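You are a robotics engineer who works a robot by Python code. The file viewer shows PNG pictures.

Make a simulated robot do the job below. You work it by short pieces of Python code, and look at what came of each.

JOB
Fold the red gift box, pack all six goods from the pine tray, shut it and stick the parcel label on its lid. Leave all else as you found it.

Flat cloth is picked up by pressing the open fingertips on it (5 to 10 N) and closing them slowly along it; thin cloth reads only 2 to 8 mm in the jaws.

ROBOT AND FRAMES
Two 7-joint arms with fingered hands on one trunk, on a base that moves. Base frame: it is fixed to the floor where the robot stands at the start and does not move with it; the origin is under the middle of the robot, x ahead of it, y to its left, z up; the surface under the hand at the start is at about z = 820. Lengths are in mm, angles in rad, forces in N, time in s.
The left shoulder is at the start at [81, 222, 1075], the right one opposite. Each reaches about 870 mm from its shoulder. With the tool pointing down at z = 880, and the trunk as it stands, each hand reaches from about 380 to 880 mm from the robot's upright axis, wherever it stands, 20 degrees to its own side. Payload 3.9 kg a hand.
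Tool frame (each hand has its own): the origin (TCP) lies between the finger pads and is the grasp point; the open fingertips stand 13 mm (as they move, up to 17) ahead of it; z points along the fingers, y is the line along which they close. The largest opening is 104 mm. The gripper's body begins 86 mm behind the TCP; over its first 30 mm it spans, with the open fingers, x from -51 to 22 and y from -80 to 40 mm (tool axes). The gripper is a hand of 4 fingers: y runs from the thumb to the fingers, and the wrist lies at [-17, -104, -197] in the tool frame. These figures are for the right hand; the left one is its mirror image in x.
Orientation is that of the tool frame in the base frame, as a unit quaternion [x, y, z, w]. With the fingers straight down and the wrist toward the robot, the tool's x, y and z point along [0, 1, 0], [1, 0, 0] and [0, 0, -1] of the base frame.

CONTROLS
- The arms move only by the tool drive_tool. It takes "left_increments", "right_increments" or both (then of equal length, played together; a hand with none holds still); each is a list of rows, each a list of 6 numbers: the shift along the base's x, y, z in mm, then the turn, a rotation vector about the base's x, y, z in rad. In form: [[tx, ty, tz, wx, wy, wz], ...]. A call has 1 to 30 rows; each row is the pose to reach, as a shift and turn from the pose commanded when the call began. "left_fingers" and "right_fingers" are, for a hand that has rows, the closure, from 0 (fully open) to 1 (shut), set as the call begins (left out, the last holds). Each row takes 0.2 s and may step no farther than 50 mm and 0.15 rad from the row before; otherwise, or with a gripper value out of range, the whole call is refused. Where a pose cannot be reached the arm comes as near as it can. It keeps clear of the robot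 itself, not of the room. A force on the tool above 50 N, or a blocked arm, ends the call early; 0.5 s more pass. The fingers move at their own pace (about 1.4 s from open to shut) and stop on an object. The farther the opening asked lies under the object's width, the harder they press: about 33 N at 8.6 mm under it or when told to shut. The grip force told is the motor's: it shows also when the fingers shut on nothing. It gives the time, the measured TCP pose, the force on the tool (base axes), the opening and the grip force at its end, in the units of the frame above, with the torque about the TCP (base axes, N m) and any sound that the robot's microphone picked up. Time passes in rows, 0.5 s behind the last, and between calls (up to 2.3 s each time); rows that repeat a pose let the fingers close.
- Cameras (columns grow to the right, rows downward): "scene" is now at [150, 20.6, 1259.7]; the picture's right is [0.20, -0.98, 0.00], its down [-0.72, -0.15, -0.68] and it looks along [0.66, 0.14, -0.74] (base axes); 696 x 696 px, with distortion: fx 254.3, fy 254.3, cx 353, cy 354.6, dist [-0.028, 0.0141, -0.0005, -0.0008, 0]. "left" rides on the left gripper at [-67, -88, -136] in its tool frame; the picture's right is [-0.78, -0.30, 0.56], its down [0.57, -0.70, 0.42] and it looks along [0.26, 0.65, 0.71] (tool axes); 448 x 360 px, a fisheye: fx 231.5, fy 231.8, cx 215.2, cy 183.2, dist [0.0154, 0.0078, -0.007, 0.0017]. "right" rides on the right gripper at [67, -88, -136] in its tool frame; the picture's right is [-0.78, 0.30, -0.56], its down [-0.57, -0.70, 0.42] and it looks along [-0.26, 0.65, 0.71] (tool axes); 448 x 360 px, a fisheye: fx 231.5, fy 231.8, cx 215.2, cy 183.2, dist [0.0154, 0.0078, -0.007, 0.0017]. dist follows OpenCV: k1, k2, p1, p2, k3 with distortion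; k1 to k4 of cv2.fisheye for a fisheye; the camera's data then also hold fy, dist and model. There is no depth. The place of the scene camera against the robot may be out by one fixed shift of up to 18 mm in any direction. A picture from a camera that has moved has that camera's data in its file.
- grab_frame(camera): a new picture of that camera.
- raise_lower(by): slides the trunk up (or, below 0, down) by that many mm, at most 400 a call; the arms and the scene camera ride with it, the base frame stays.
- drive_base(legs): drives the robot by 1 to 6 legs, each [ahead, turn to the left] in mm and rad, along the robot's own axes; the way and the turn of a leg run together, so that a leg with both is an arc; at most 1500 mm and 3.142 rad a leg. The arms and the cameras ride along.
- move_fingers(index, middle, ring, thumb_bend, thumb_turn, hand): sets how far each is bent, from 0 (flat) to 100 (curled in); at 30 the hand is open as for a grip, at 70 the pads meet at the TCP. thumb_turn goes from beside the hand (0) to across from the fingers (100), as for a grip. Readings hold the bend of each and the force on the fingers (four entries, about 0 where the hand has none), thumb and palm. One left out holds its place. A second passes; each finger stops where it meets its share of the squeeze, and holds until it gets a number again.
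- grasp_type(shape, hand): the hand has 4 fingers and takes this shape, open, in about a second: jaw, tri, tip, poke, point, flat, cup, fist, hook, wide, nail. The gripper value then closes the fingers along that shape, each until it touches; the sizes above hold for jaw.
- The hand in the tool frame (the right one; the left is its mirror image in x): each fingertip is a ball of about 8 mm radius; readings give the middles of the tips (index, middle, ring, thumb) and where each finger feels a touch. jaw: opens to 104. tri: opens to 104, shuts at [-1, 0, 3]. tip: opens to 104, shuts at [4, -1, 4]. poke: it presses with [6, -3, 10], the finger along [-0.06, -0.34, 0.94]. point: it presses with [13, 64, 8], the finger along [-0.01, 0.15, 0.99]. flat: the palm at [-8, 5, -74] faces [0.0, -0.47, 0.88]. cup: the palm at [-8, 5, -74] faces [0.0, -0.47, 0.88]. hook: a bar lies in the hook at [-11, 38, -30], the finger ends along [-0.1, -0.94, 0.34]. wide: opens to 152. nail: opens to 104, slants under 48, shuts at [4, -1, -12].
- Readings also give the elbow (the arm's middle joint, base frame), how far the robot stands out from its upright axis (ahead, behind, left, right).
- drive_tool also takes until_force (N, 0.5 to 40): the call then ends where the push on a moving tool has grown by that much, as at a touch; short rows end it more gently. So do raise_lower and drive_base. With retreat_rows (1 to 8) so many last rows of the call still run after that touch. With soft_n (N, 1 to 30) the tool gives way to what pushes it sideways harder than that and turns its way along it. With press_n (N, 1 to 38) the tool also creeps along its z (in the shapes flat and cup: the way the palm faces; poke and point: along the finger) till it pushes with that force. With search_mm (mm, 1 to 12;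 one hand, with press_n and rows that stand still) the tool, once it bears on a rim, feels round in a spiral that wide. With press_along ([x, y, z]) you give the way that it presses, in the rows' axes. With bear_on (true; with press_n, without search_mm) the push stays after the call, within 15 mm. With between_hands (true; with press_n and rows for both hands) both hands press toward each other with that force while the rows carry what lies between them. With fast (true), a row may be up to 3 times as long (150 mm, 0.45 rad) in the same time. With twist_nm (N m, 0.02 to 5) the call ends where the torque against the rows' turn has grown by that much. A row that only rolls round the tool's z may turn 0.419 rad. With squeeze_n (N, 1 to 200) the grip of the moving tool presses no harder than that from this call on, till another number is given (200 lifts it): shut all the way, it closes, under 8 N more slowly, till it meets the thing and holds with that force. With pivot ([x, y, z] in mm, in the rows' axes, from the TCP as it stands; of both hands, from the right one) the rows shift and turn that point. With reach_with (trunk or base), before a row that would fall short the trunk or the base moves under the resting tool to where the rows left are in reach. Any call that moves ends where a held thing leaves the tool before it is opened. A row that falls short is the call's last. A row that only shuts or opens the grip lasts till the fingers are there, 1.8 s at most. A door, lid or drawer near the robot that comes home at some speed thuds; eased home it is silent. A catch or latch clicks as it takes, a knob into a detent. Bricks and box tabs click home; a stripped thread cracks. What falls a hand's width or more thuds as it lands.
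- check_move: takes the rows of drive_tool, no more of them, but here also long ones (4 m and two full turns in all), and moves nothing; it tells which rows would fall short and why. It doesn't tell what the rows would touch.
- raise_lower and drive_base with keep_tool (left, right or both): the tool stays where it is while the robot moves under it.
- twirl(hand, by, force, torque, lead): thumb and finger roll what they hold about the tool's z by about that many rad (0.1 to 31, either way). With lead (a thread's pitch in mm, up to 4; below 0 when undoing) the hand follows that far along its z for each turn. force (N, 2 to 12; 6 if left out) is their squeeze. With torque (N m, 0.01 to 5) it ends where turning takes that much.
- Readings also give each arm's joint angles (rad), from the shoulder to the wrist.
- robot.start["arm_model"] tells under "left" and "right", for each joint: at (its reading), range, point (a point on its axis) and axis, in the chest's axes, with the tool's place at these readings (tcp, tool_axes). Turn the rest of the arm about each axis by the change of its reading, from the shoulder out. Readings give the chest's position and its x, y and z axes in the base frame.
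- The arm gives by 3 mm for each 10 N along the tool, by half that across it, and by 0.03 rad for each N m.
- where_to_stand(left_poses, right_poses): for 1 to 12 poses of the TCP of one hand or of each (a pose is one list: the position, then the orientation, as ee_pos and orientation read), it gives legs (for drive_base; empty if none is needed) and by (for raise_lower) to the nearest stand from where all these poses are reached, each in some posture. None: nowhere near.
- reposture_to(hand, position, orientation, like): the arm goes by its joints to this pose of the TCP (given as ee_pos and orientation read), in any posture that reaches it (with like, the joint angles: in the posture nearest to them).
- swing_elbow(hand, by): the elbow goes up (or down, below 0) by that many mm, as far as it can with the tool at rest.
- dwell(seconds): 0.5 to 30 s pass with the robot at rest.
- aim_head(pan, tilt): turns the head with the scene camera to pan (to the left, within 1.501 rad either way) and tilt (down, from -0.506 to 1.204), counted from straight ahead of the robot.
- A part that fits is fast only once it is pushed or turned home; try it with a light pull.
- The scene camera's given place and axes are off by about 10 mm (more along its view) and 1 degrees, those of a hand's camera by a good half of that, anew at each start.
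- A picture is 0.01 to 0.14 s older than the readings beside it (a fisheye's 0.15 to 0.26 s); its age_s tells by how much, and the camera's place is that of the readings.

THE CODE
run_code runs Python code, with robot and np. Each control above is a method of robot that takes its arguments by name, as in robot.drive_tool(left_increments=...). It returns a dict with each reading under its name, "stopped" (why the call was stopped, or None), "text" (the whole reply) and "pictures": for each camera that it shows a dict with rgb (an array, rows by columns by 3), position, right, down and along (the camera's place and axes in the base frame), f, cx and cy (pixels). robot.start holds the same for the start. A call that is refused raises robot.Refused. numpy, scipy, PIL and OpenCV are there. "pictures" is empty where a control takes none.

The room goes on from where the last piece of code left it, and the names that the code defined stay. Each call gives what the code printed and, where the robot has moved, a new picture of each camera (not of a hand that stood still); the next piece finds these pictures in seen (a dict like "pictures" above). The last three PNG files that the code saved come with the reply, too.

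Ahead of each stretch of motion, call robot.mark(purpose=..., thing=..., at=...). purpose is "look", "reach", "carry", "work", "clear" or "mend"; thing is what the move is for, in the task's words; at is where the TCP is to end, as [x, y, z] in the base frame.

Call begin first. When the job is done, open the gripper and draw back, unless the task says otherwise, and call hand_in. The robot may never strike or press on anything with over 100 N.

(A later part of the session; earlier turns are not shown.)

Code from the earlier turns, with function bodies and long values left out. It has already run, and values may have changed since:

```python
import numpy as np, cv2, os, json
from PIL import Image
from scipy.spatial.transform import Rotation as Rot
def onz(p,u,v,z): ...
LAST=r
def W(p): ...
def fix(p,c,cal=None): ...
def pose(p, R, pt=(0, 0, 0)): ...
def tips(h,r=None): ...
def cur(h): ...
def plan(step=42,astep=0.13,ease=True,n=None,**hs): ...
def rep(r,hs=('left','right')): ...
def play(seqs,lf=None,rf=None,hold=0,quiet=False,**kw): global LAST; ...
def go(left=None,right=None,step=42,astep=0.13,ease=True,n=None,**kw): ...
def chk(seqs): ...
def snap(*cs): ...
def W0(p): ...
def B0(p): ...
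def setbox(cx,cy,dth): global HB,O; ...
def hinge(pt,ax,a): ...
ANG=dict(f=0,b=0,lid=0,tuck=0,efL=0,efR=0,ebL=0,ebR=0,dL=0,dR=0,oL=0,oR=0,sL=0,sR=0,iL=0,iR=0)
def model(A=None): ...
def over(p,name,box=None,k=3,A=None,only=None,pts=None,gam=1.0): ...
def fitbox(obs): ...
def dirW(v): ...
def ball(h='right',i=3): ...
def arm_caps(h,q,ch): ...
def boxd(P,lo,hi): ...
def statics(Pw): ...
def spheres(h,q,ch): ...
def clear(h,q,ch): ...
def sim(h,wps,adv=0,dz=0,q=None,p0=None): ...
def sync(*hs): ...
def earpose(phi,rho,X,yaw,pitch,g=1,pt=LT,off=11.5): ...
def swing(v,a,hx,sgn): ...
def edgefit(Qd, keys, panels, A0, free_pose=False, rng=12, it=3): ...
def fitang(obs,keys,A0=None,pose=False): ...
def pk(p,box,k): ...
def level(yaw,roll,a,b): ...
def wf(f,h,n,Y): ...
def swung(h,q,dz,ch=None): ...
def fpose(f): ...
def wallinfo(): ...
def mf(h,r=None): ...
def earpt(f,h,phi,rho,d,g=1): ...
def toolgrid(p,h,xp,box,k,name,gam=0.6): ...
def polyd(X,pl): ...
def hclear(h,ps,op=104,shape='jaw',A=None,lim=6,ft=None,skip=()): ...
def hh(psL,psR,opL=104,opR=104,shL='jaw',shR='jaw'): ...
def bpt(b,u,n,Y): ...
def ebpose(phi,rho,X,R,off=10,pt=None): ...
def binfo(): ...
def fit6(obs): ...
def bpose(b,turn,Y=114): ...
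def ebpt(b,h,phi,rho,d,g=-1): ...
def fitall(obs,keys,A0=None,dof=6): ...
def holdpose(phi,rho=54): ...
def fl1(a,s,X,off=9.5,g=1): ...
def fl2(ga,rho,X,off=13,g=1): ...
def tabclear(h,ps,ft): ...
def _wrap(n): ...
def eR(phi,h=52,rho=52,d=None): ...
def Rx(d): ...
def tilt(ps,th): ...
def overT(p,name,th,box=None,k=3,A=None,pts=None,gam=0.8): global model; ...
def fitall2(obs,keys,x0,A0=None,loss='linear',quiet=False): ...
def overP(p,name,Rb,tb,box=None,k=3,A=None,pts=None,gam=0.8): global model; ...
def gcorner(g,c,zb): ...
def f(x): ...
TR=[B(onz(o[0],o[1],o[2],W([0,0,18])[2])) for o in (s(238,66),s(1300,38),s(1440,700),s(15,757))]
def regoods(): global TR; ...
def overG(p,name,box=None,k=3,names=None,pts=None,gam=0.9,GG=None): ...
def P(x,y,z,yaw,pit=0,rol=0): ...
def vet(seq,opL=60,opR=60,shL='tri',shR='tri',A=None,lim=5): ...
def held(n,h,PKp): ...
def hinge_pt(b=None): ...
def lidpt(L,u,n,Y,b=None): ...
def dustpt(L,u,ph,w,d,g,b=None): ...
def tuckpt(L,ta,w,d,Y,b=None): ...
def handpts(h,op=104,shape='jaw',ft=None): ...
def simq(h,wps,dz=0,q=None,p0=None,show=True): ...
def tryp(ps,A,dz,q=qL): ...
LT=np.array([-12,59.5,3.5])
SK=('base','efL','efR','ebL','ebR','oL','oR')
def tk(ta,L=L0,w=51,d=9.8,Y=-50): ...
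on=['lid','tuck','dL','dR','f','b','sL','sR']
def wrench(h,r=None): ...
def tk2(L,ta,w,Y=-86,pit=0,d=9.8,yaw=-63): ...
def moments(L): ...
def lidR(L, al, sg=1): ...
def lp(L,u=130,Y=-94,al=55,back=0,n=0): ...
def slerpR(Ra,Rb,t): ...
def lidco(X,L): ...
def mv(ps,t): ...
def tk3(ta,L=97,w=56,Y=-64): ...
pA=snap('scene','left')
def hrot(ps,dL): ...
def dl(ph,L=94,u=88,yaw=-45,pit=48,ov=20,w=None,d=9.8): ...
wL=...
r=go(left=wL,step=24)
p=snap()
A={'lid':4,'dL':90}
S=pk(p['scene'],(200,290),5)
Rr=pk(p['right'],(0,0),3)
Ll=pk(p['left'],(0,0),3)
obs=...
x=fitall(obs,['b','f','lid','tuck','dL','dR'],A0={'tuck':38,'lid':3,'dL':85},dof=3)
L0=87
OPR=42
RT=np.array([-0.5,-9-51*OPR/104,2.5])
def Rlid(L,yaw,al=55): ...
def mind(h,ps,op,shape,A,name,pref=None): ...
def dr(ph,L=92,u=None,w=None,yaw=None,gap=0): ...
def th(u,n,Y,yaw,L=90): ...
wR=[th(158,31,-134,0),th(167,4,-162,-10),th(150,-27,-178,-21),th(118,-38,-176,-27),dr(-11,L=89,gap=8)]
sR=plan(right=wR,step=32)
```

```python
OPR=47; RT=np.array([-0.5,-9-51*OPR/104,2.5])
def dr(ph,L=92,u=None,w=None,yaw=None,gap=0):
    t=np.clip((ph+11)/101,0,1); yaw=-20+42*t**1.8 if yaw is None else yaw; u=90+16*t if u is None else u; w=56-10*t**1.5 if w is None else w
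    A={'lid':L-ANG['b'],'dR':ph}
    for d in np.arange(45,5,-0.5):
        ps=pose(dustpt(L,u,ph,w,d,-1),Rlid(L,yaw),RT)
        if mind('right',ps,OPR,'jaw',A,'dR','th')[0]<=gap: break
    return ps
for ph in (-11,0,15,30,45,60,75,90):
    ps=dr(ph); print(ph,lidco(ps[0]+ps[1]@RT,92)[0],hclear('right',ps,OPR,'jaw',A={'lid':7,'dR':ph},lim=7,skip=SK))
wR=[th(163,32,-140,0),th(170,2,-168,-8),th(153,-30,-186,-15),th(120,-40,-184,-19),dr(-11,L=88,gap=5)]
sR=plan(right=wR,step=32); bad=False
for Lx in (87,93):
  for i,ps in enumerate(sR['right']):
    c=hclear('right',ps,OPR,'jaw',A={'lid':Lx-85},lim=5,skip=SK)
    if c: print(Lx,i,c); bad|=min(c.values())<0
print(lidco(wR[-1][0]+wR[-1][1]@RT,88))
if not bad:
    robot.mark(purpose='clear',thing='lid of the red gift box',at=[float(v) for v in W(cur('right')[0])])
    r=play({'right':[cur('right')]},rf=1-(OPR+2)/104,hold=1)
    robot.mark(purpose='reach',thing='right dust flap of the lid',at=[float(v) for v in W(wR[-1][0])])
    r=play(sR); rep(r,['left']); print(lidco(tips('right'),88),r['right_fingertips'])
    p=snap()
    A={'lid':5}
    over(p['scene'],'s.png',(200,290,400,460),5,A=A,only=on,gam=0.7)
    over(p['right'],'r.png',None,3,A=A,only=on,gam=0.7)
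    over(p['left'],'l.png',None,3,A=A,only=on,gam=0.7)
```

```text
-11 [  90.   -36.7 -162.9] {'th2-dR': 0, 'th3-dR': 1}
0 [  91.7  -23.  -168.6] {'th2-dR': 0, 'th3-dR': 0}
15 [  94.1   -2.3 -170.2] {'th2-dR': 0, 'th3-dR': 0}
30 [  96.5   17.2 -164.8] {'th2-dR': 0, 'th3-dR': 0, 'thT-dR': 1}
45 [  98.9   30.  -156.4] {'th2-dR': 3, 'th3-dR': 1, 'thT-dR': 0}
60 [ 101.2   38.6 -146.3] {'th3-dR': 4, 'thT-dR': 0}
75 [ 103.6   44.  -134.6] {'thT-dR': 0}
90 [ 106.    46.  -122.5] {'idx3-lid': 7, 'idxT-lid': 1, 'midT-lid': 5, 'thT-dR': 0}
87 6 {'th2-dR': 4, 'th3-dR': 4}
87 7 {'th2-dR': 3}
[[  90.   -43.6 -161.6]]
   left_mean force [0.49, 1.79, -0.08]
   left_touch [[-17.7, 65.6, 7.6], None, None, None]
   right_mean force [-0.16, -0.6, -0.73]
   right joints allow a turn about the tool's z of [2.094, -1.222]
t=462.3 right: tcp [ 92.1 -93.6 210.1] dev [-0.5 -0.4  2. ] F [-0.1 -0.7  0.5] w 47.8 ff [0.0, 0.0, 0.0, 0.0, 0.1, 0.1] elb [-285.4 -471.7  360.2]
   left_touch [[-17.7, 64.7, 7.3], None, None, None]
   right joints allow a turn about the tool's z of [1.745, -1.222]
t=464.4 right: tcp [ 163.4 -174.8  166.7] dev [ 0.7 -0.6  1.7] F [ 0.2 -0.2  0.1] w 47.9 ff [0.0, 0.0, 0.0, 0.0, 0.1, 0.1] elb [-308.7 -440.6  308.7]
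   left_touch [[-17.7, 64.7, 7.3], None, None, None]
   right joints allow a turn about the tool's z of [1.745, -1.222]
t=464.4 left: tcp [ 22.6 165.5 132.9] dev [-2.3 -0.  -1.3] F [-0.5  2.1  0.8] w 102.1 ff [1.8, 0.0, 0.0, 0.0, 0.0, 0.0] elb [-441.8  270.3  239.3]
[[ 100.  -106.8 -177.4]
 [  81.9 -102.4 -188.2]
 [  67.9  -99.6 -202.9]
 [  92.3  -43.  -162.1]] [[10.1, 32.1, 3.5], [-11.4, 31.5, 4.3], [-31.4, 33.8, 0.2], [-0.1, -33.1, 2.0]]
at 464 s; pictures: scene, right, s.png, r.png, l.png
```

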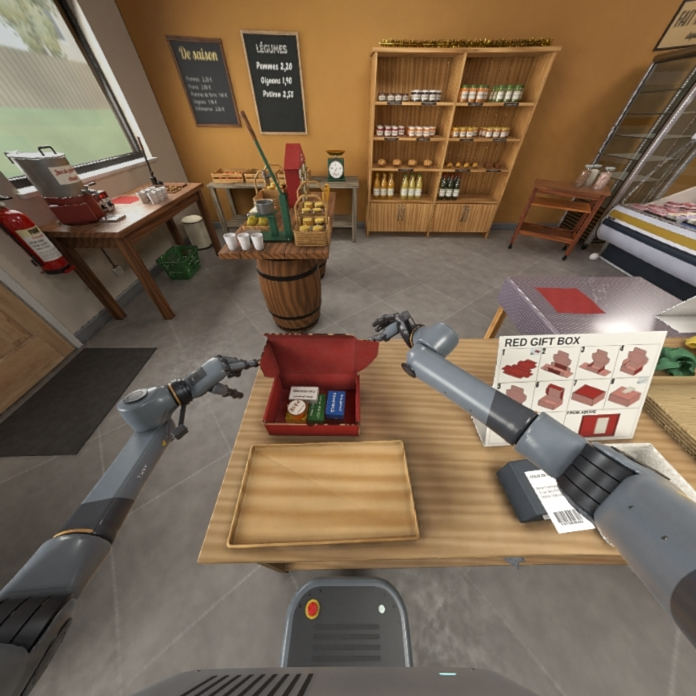

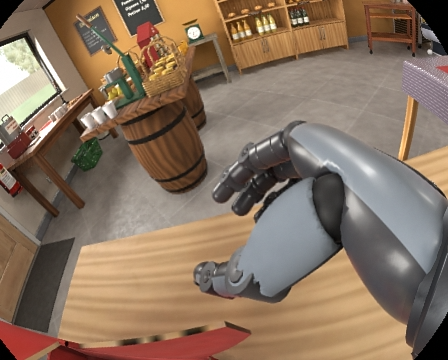

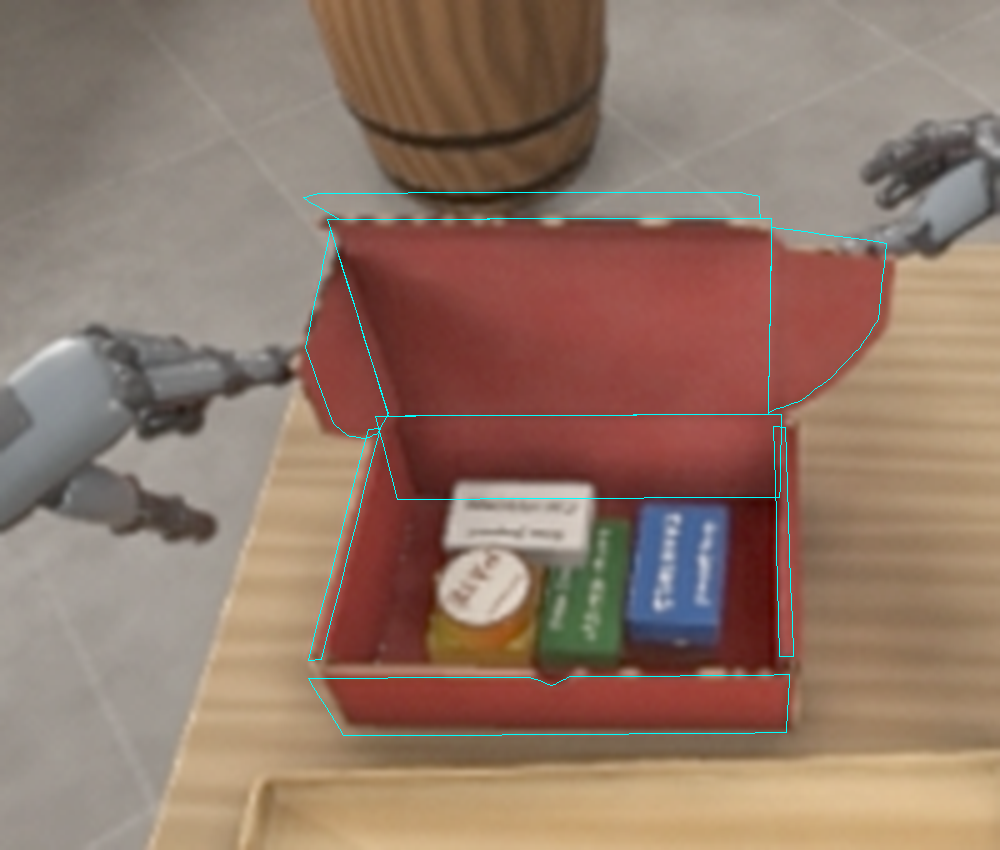

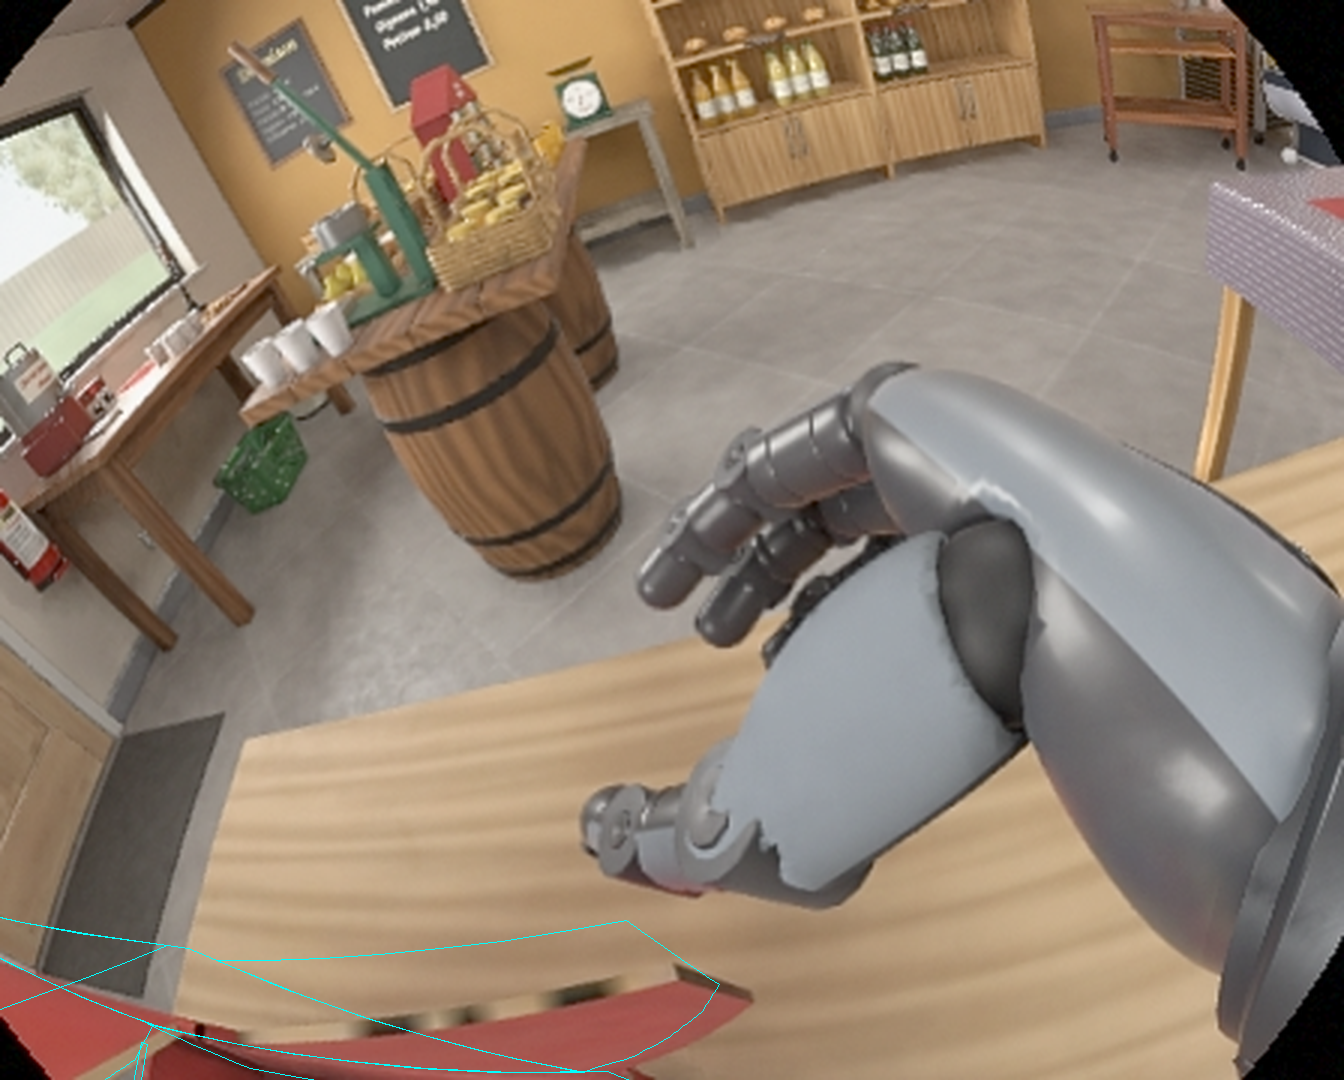

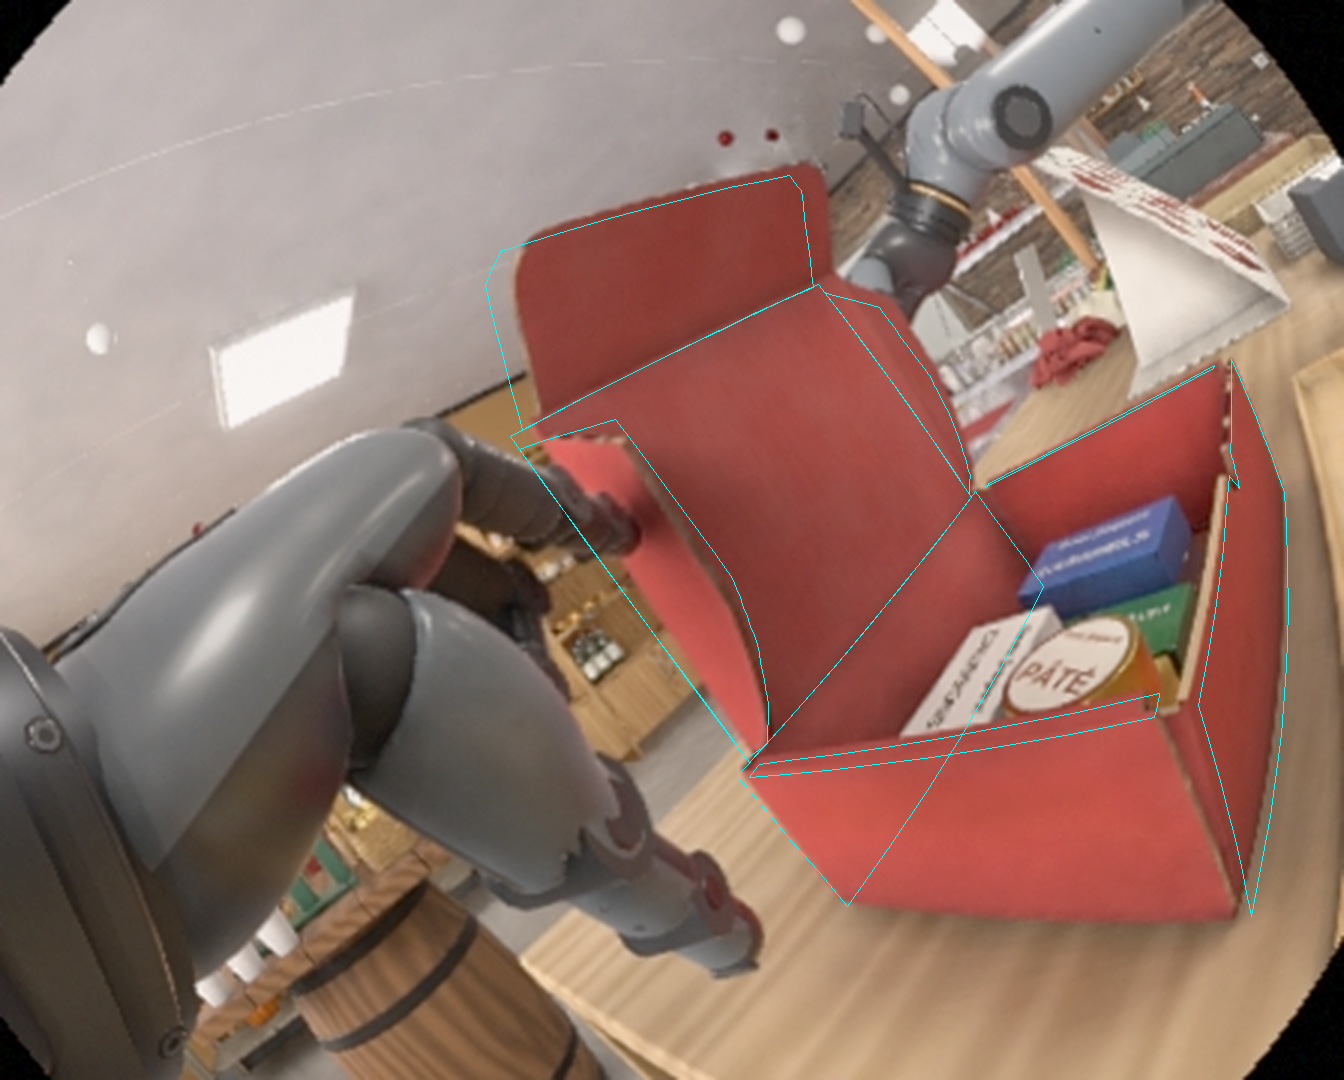

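```python
S=pk(p['scene'],(200,290),5); Rr=pk(p['right'],(0,0),3); Ll=pk(p['left'],(0,0),3)
obs=[S(798,668)+('f',1),S(322,666)+('f',5),S(796,722)+('f',0),S(349,724)+('f',6),S(556,680)+('f',3),S(897,258)+('dR',5),S(293,362)+('dL',5),
     Rr(676,967)+('dR',5),Rr(750,998)+('dR',4),
     Ll(623,441)+('dL',5),Ll(1183,706)+('f',5),Ll(1236,916)+('f',6),Ll(1229,362)+('f',1),Ll(848,905)+('b',3),Ll(518,278)+('tuck',4),Ll(805,163)+('tuck',2),Ll(975,490)+('lid',0),Ll(835,275)+('lid',1)]
x=fitall(obs,['b','f','lid','tuck','dL','dR'],A0={'tuck':38,'lid':10,'dL':78},dof=3)
```

```text
pose [ 3.1 -4.6 -1. ] {'b': 83.0, 'f': 86.0, 'lid': 12.1, 'tuck': 36.3, 'dL': 78.5, 'dR': -10.6} 
res [[-0.4, 0.9], [-1.0, 0.5], [-0.8, 1.8], [0.5, 0.6], [0.5, -0.1], [0.5, -0.8], [1.2, -0.8], [-1.0, 0.7], [-0.3, -0.2], [-0.8, -0.5], [-1.4, -0.9], [-0.1, -2.4], [0.1, -0.9], [-0.3, -3.5], [-3.7, -1.8], [1.6, 0.3], [-1.6, 1.9], [-0.2, -0.2]]
at 464 s; pictures: none, as the robot has not moved
```

```python
setbox(x[0],x[1],x[2]); regoods(); ANG.update(b=84,f=86,lid=11,tuck=37,dL=79,dR=-11); L0=95
print(lidco(tips('left'),L0)[0])
RT=np.array([-0.1,-33.1,2.0]); OPR=48.5
wR=[dr(-11,L=95),dr(0,L=95.5),dr(15,L=96.5),dr(30,L=97.5),dr(45,L=98),dr(60,L=98),dr(75,L=98),dr(91,L=98,w=47)]
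sR=plan(right=wR,step=24); N=len(sR['right'])
l0=cur('left'); l1=pose(dustpt(98,104,93,44,9.3,1),l0[1],np.array([-11.5,57.5,3.5]))
sR['left']=[(l0[0]+(l1[0]-l0[0])*np.clip((i+1-N*0.4)/(N*0.6),0,1),l0[1]) for i in range(N)]
print(N,l1[0]-l0[0],LAST['left_fingertips'][0])
robot.mark(purpose='work',thing='right dust flap of the lid',at=[float(v) for v in W(wR[-1][0])])
r=play(sR); moments(98); print(lidco(tips('left'),98)[0]); print(lidco(tips('right'),98))
p=snap()
A={'lid':14,'dL':91,'dR':90}
over(p['scene'],'s.png',(200,290,400,460),5,A=A,only=on,gam=0.7)
over(p['right'],'r.png',None,3,A=A,only=on,gam=0.7)
over(p['left'],'l.png',None,3,A=A,only=on,gam=0.7)
```

```text
box now [-64.1 126.    0. ] 2.3863638005558734
[103.1  44.1 131.1]
10 [ -9.1 -12.6  -2.2] [-13.2, 58.6, 2.9]
   left_touch [[-17.2, 63.2, 7.1], None, None, None]
   right_touch [None, None, None, [4.1, -39.9, 10.5]]
   left joints allow a turn about the tool's z of [6.283, -0.873]
   right joints allow a turn about the tool's z of [0.873, -0.873]
t=466.8 right: tcp [  58.5 -111.   181.8] dev [1.4 0.3 2.2] F [ 1.8 -0.1 -0.1] w 49.5 ff [0.0, 0.0, 0.0, 0.0, 2.2, 0.1] elb [-238.4 -467.6  462.5]
t=466.8 left: tcp [  9.2 155.6 129.6] dev [-0.5 -2.3 -2.4] F [0.4 2.4 0.4] w 97.9 ff [2.2, 0.1, 0.0, 0.0, 0.0, 0.0] elb [-456.8  258.3  234.5]
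left F on card [-0.4 -2.4 -0.4] hinge 64 crease 0 yaw -46
right F on card [-1.8  0.1  0.1] hinge 173 crease -105 yaw -265
[101.3  46.2 118.6]
[[ 115.6  -12.2  -90.8]
 [  97.5  -16.1 -101.9]
 [  83.5  -23.9 -114.7]
 [ 107.8   46.3 -121.4]]
at 468 s; pictures: scene, right, left, s.png, r.png, l.png
```

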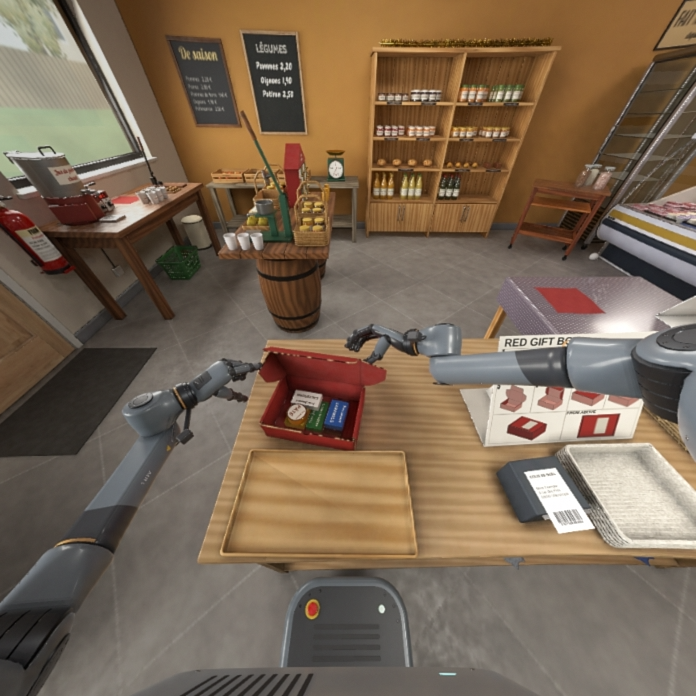

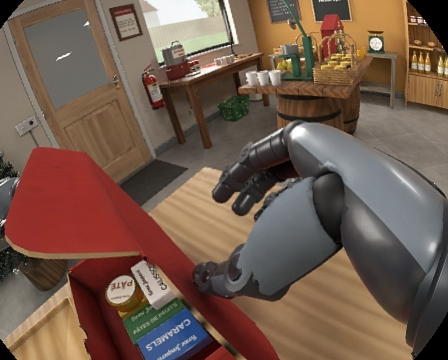

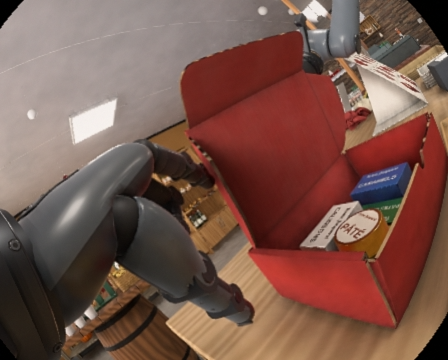

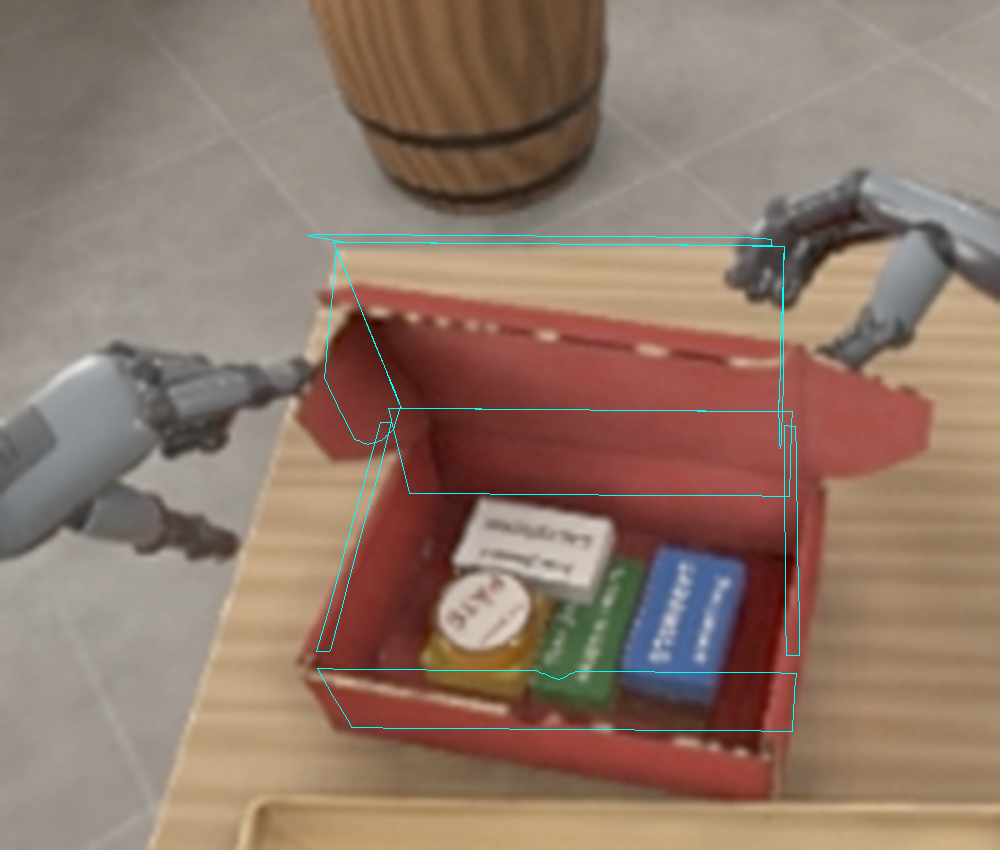

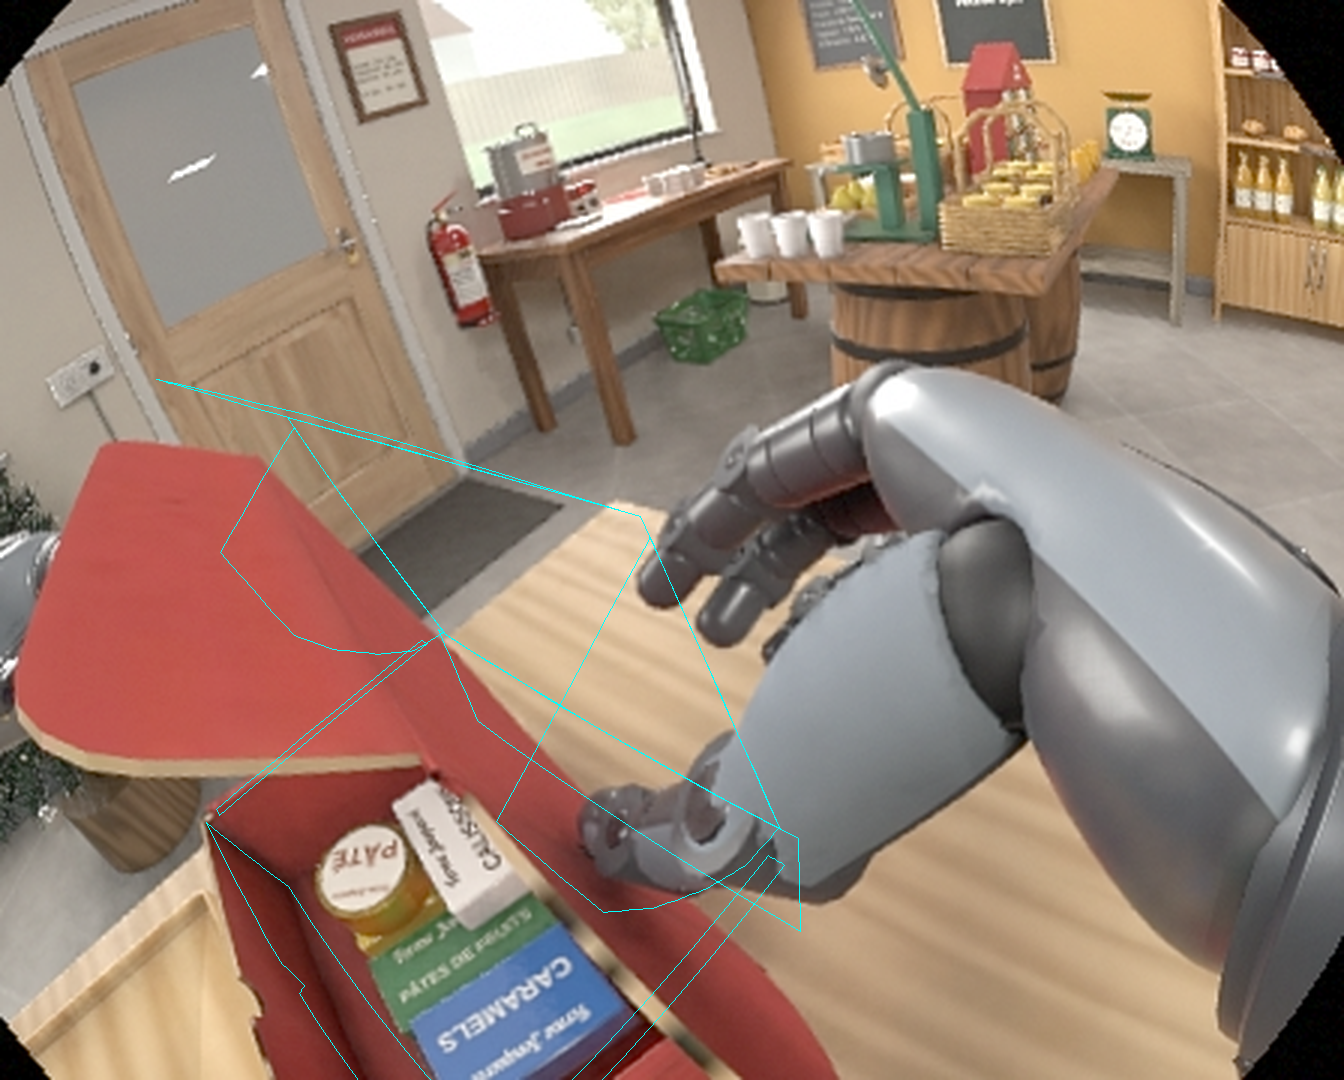

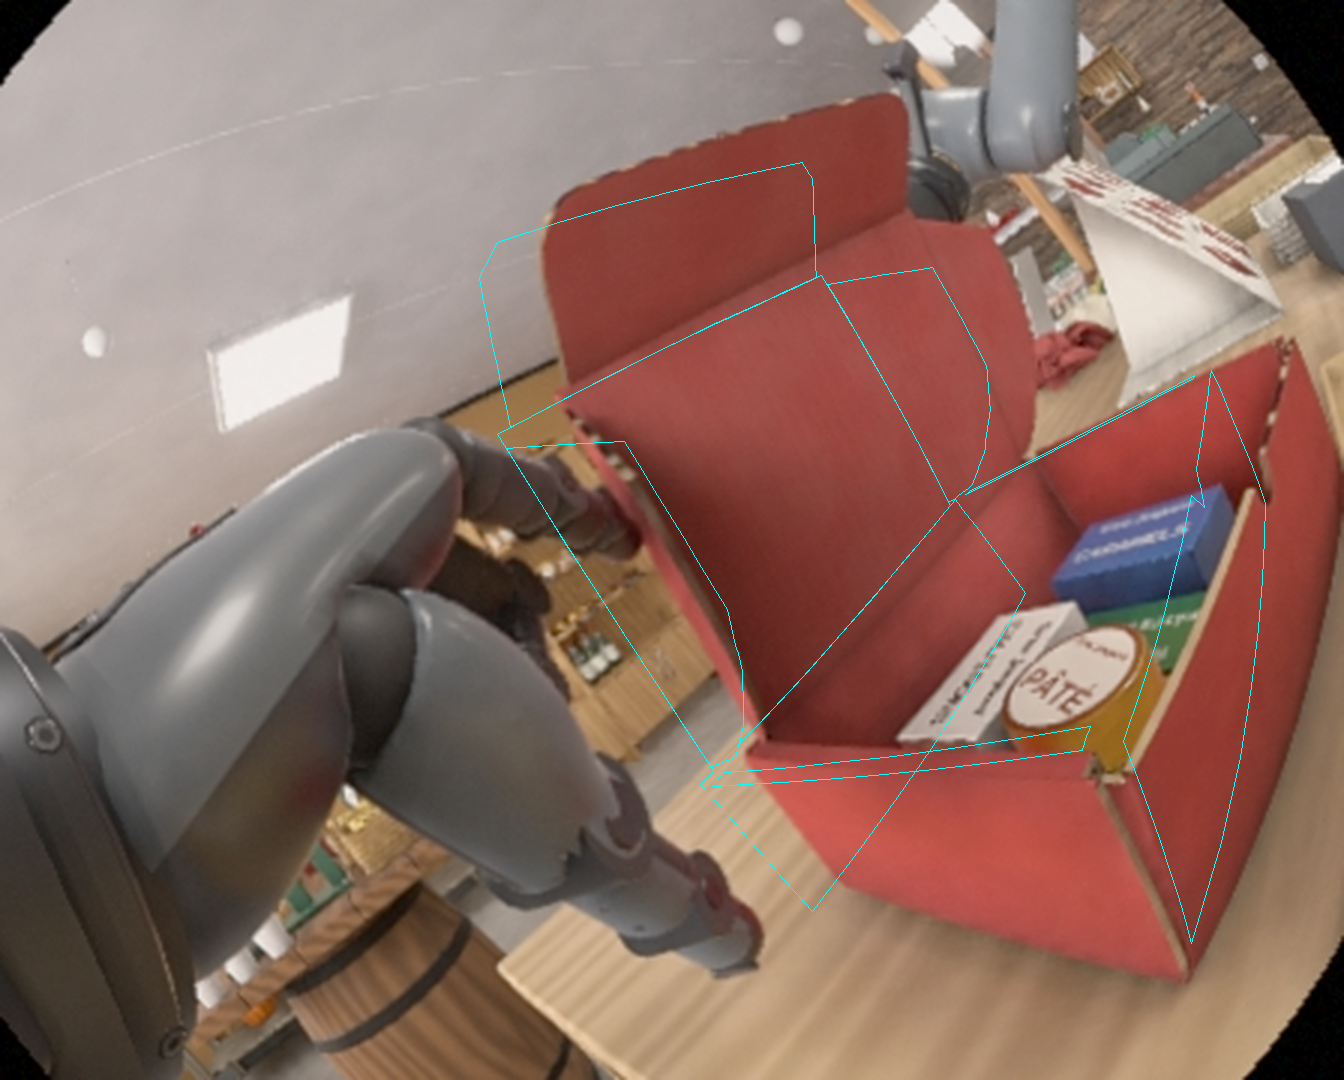

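```python
S=pk(p['scene'],(200,290),5); Rr=pk(p['right'],(0,0),3); Ll=pk(p['left'],(0,0),3)
obs=[S(772,757)+('f',1),S(308,672)+('f',5),S(776,798)+('f',0),S(333,728)+('f',6),S(522,720)+('f',3),S(933,402)+('dR',5),S(296,414)+('dL',5),S(318,290)+('lid',2),S(800,346)+('lid',1),
     Rr(435,772)+('lid',1),Rr(208,818)+('f',5),Rr(258,457)+('lid',2),Rr(255,1015)+('f',3),
     Ll(1128,775)+('f',5),Ll(1187,980)+('f',6),Ll(1290,340)+('f',1),Ll(846,886)+('b',3),Ll(543,240)+('tuck',4),Ll(888,93)+('tuck',2),Ll(1030,455)+('lid',0),Ll(912,214)+('lid',1),Ll(992,230)+('dR',5)]
x=fitall(obs,['b','f','lid','tuck','dL','dR'],A0={'tuck':38,'lid':20,'dL':70},dof=3)
I=Image.fromarray(p['scene']['rgb'][400:600,180:460]).resize((1400,1000),Image.LANCZOS); I.save('tray.png')
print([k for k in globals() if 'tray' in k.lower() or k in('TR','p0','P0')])
I=Image.fromarray(robot.start['pictures']['scene']['rgb']).resize((1044,1044),Image.LANCZOS); I.save('start.png')
```

```text
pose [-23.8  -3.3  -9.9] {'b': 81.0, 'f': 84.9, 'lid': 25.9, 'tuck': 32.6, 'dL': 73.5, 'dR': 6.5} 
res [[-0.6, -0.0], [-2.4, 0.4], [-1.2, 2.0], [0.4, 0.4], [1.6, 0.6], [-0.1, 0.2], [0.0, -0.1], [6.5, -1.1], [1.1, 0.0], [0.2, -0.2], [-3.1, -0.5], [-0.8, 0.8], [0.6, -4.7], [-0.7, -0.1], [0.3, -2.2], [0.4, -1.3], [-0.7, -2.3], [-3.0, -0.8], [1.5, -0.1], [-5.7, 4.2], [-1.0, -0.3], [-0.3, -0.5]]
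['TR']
at 468 s; pictures: tray.png, start.png
```

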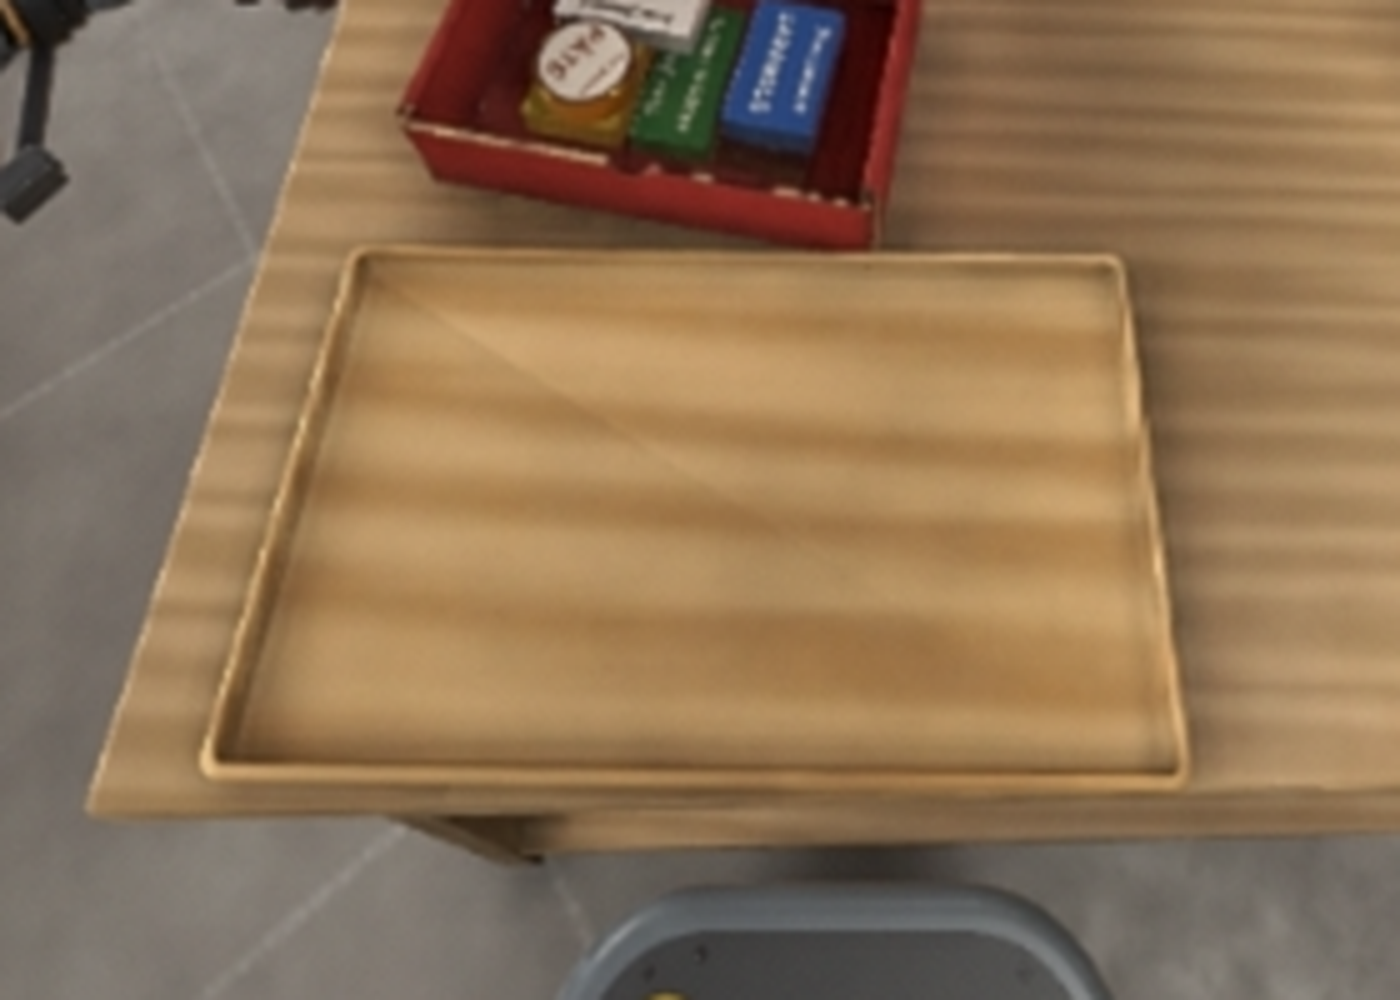

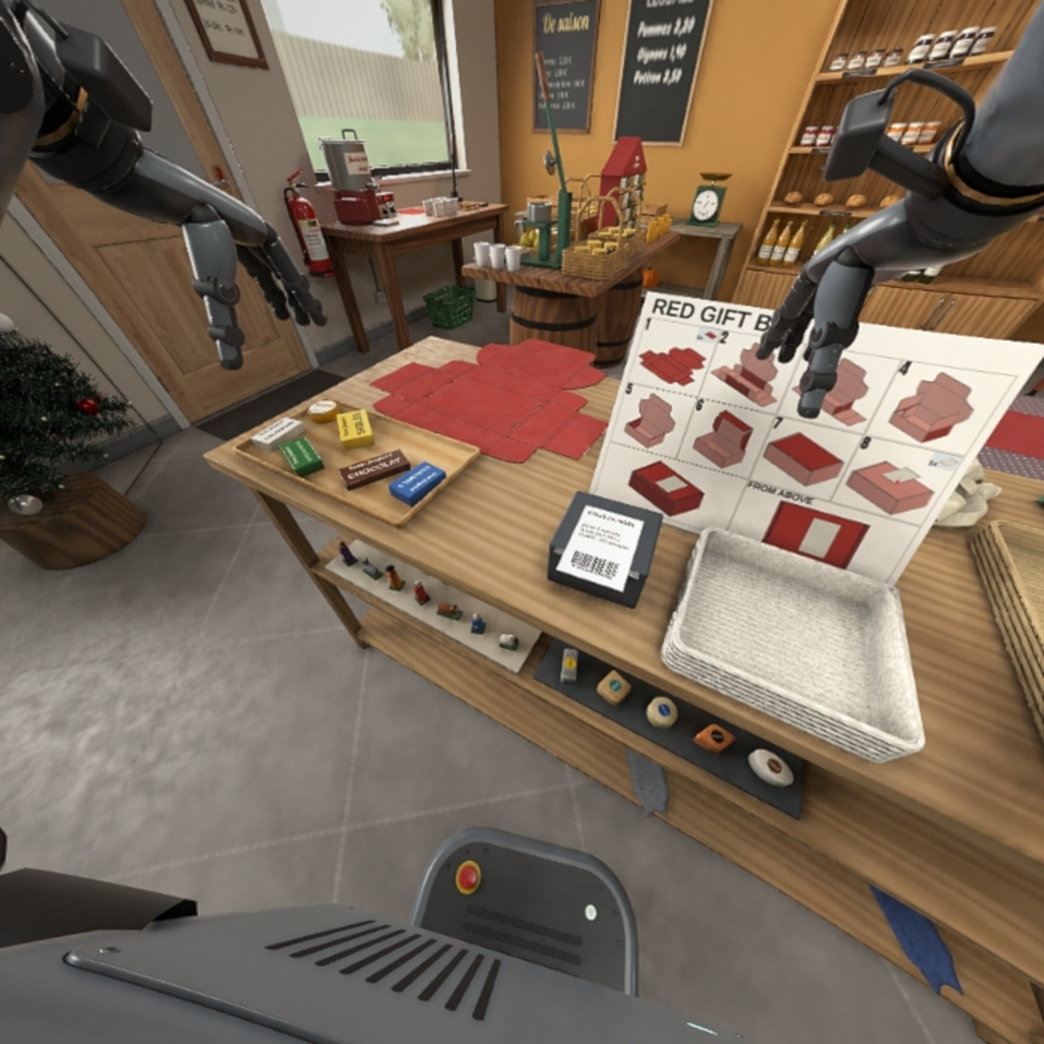

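```python
print(TR)
T=pk(p['scene'],(180,400),5)
zt=W([0,0,0])[2]
now=np.array([B0(onz(*T(u,v),zt+20)) for u,v in((352,249),(1122,258),(1187,783),(200,775))]); print(now,now.mean(0))
ps0=fix(robot.start['pictures']['scene'],'scene'); T0=pk(ps0,(0,0),1.5)
st=np.array([B0(onz(*T0(u,v),zt+20)) for u,v in((310,399),(480,450),(400,526),(234,447))]); print(st,st.mean(0))
TA=pk(pA['scene'],(0,0),1)
bef=np.array([B0(onz(*TA(u,v),zt+20)) for u,v in((250.5,444.5),(404,440),(418.5,540),(227.5,545.5))]); print(bef,bef.mean(0))
print(B0(onz(*T(92,810),zt)),B0(onz(*T0(204,457),zt)))
```

```text
[array([-114. ,  158.3,   18. ]), array([ -98.3, -238.4,   18. ]), array([-314.2, -244.5,   18. ]), array([-329.3,  149.1,   18. ])]
[[-199.6  277.5   20. ]
 [-184.8 -117.2   20. ]
 [-399.4 -123.2   20. ]
 [-414.4  268.1   20. ]] [-299.5   76.3   20. ]
[[-205.7  293.8   20. ]
 [-159.7 -120.7   20. ]
 [-372.2 -137.8   20. ]
 [-390.7  257.    20. ]] [-282.1   73.1   20. ]
[[-186.2  281.2   20. ]
 [-153.9 -119.2   20. ]
 [-372.4 -129.1   20. ]
 [-399.1  258.7   20. ]] [-277.9   72.9   20. ]
[-425.5  314.9    0. ] [-427.7  310.     0. ]
at 468 s; pictures: none, as the robot has not moved
```

```python
setbox(x[0],x[1],x[2]); regoods(); ANG.update(b=82,f=85.5,lid=25,tuck=34,dL=73,dR=5); L0=107
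print(lidco(tips('left'),L0)); print(lidco(tips('right'),L0))
def lpL(L,u=131,Y=94,al=55,back=0,n=0):
    R=lidR(L,al,-1); return (lidpt(L,u,n,Y)-back*R[:,2],R)
RI=np.array([12,59.5,3.5])
def mirror(ps):
    M=np.diag([1,-1,1.]); return (M@ps[0],M@ps[1]@np.diag([-1,1,1.]))
def drI(ph,**k): return mirror(dl(ph,**k))
pl,Rl=cur('left'); preL=lpL(99,back=72)
wL=[(pl+[8,32,14],slerpR(Rl,preL[1],0.1)),(pl+[36,52,70],slerpR(Rl,preL[1],0.55)),preL]
pr,Rr0=cur('right'); preR=drI(-14,L=92,yaw=-31,ov=20); preR=(preR[0]+[14,-22,0],preR[1])
wR=[(pr+[32,-12,2],slerpR(Rr0,preR[1],0.03)),(pr+[72,-70,-4],slerpR(Rr0,preR[1],0.3)),(0.5*(pr+[72,-70,-4]+preR[0])+[6,-22,4],slerpR(Rr0,preR[1],0.7)),preR]
s=plan(left=wL,right=wR,step=34); N=len(s['left']); print(N,preL[0],preR[0])
for i in range(N):
    t=min(1,(i+1)/3); A={'lid':25-9*t,'dL':73-38*t,'dR':5-8*t}
    op=min(104,48+(i+1)*15)
    print(i,hclear('left',s['left'][i],104,'tip',A=A,lim=8,skip=SK),hclear('right',s['right'][i],op,'jaw',A=A,lim=8,skip=SK))
q=simq('left',wL+[lpL(99)]); q=simq('right',wR+[drI(30,L=95,yaw=-31),drI(90,L=95,yaw=-45)]); chk(s)
print(hclear('left',lpL(99),3,'jaw',A={'lid':17,'dL':38},lim=8,skip=SK+('lid',)),hclear('left',lpL(99),46,'jaw',A={'lid':17,'dL':38},lim=8,skip=SK+('lid',)))
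```

```text
box now [-87.7 121.7   0. ] -7.5602009799982675
[[107.7  30.3 129. ]
 [110.4  79.5 192.8]
 [110.7  72.7 213.2]
 [ 43.6 109.  186.3]]
[[ 102.4  -63.4  -67.6]
 [  83.4  -66.2  -77.4]
 [  67.8  -73.7  -88.4]
 [ 102.1  -10.3 -107.6]]
11 [ 63.3 153.  245.5] [ 108.5 -226.4  122.7]
0 {'idx3-dL': 8, 'idxT-dL': 6} {'thT-lid': 7, 'thT-dR': 7}
1 {} {}
2 {} {}
3 {} {}
4 {} {}
5 {} {}
6 {} {}
7 {} {}
8 {} {}
9 {} {}
10 {} {}
left [ 13. 197. 146.] err 0.0/0.0 q [0.13, 0.56, -0.01, 1.15, -0.99, 0.99, 1.47] elb [-459.  207.  249.] {}
left [ 41. 217. 202.] err 0.0/0.0 q [0.31, 0.74, -0.13, 1.07, -1.0, 1.0, 2.1] elb [-420.  251.  295.] {}
left [ 63. 153. 245.] err 0.0/0.0 q [0.44, 0.82, -0.31, 1.14, -1.06, 0.96, 2.76] elb [-393.  263.  321.] {}
left [ 70.  94. 205.] err 0.0/0.0 q [0.41, 0.72, -0.37, 1.17, -1.11, 0.84, 2.75] elb [-391.  242.  298.] {}
right [ 130. -104.  182.] err 0.0/0.0 q [1.29, 0.83, -1.91, 1.27, 0.69, 0.5, 1.78] elb [-129. -479.  461.] {}
right [ 170. -162.  176.] err 0.1/0.1 q [1.08, 0.96, -1.61, 1.36, 0.65, 0.27, 1.43] elb [-157. -526.  433.] {'board': (37, 'wrist')}
right [ 145. -216.  153.] err 0.1/0.1 q [0.31, 0.79, -0.71, 1.59, 0.09, -0.07, 1.0] elb [-280. -557.  292.] {'board': (40, 'wrist')}
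right [ 108. -226.  123.] err 0.1/0.1 q [-0.04, 0.32, -0.36, 1.61, -0.31, 0.04, 0.59] elb [-391. -469.  210.] {}
right [  43. -198.  120.] err 0.0/0.0 q [-0.23, 0.21, -0.4, 1.76, -0.41, 0.01, 0.52] elb [-454. -448.  206.] {}
right [  18. -161.  117.] err 0.0/0.0 q [-0.13, 0.45, -0.55, 1.75, -0.33, 0.11, 0.64] elb [-414. -505.  221.] {'goods': (51, 'wrist')}
every row is in reach
left fingertips at the last pose, as now bent (base frame): [[1020.0, 488.0, 1078.0], [997.0, 562.0, 1080.0], [1004.0, 578.0, 1069.0], [930.0, 547.0, 1054.0]]
right fingertips at the last pose, as now bent (base frame): [[869.0, 177.0, 965.0], [871.0, 156.0, 965.0], [869.0, 135.0, 969.0], [825.0, 164.0, 919.0]]
{'ring3-dL': 7, 'ringT-dL': 0} {}
at 468 s; pictures: scene
```

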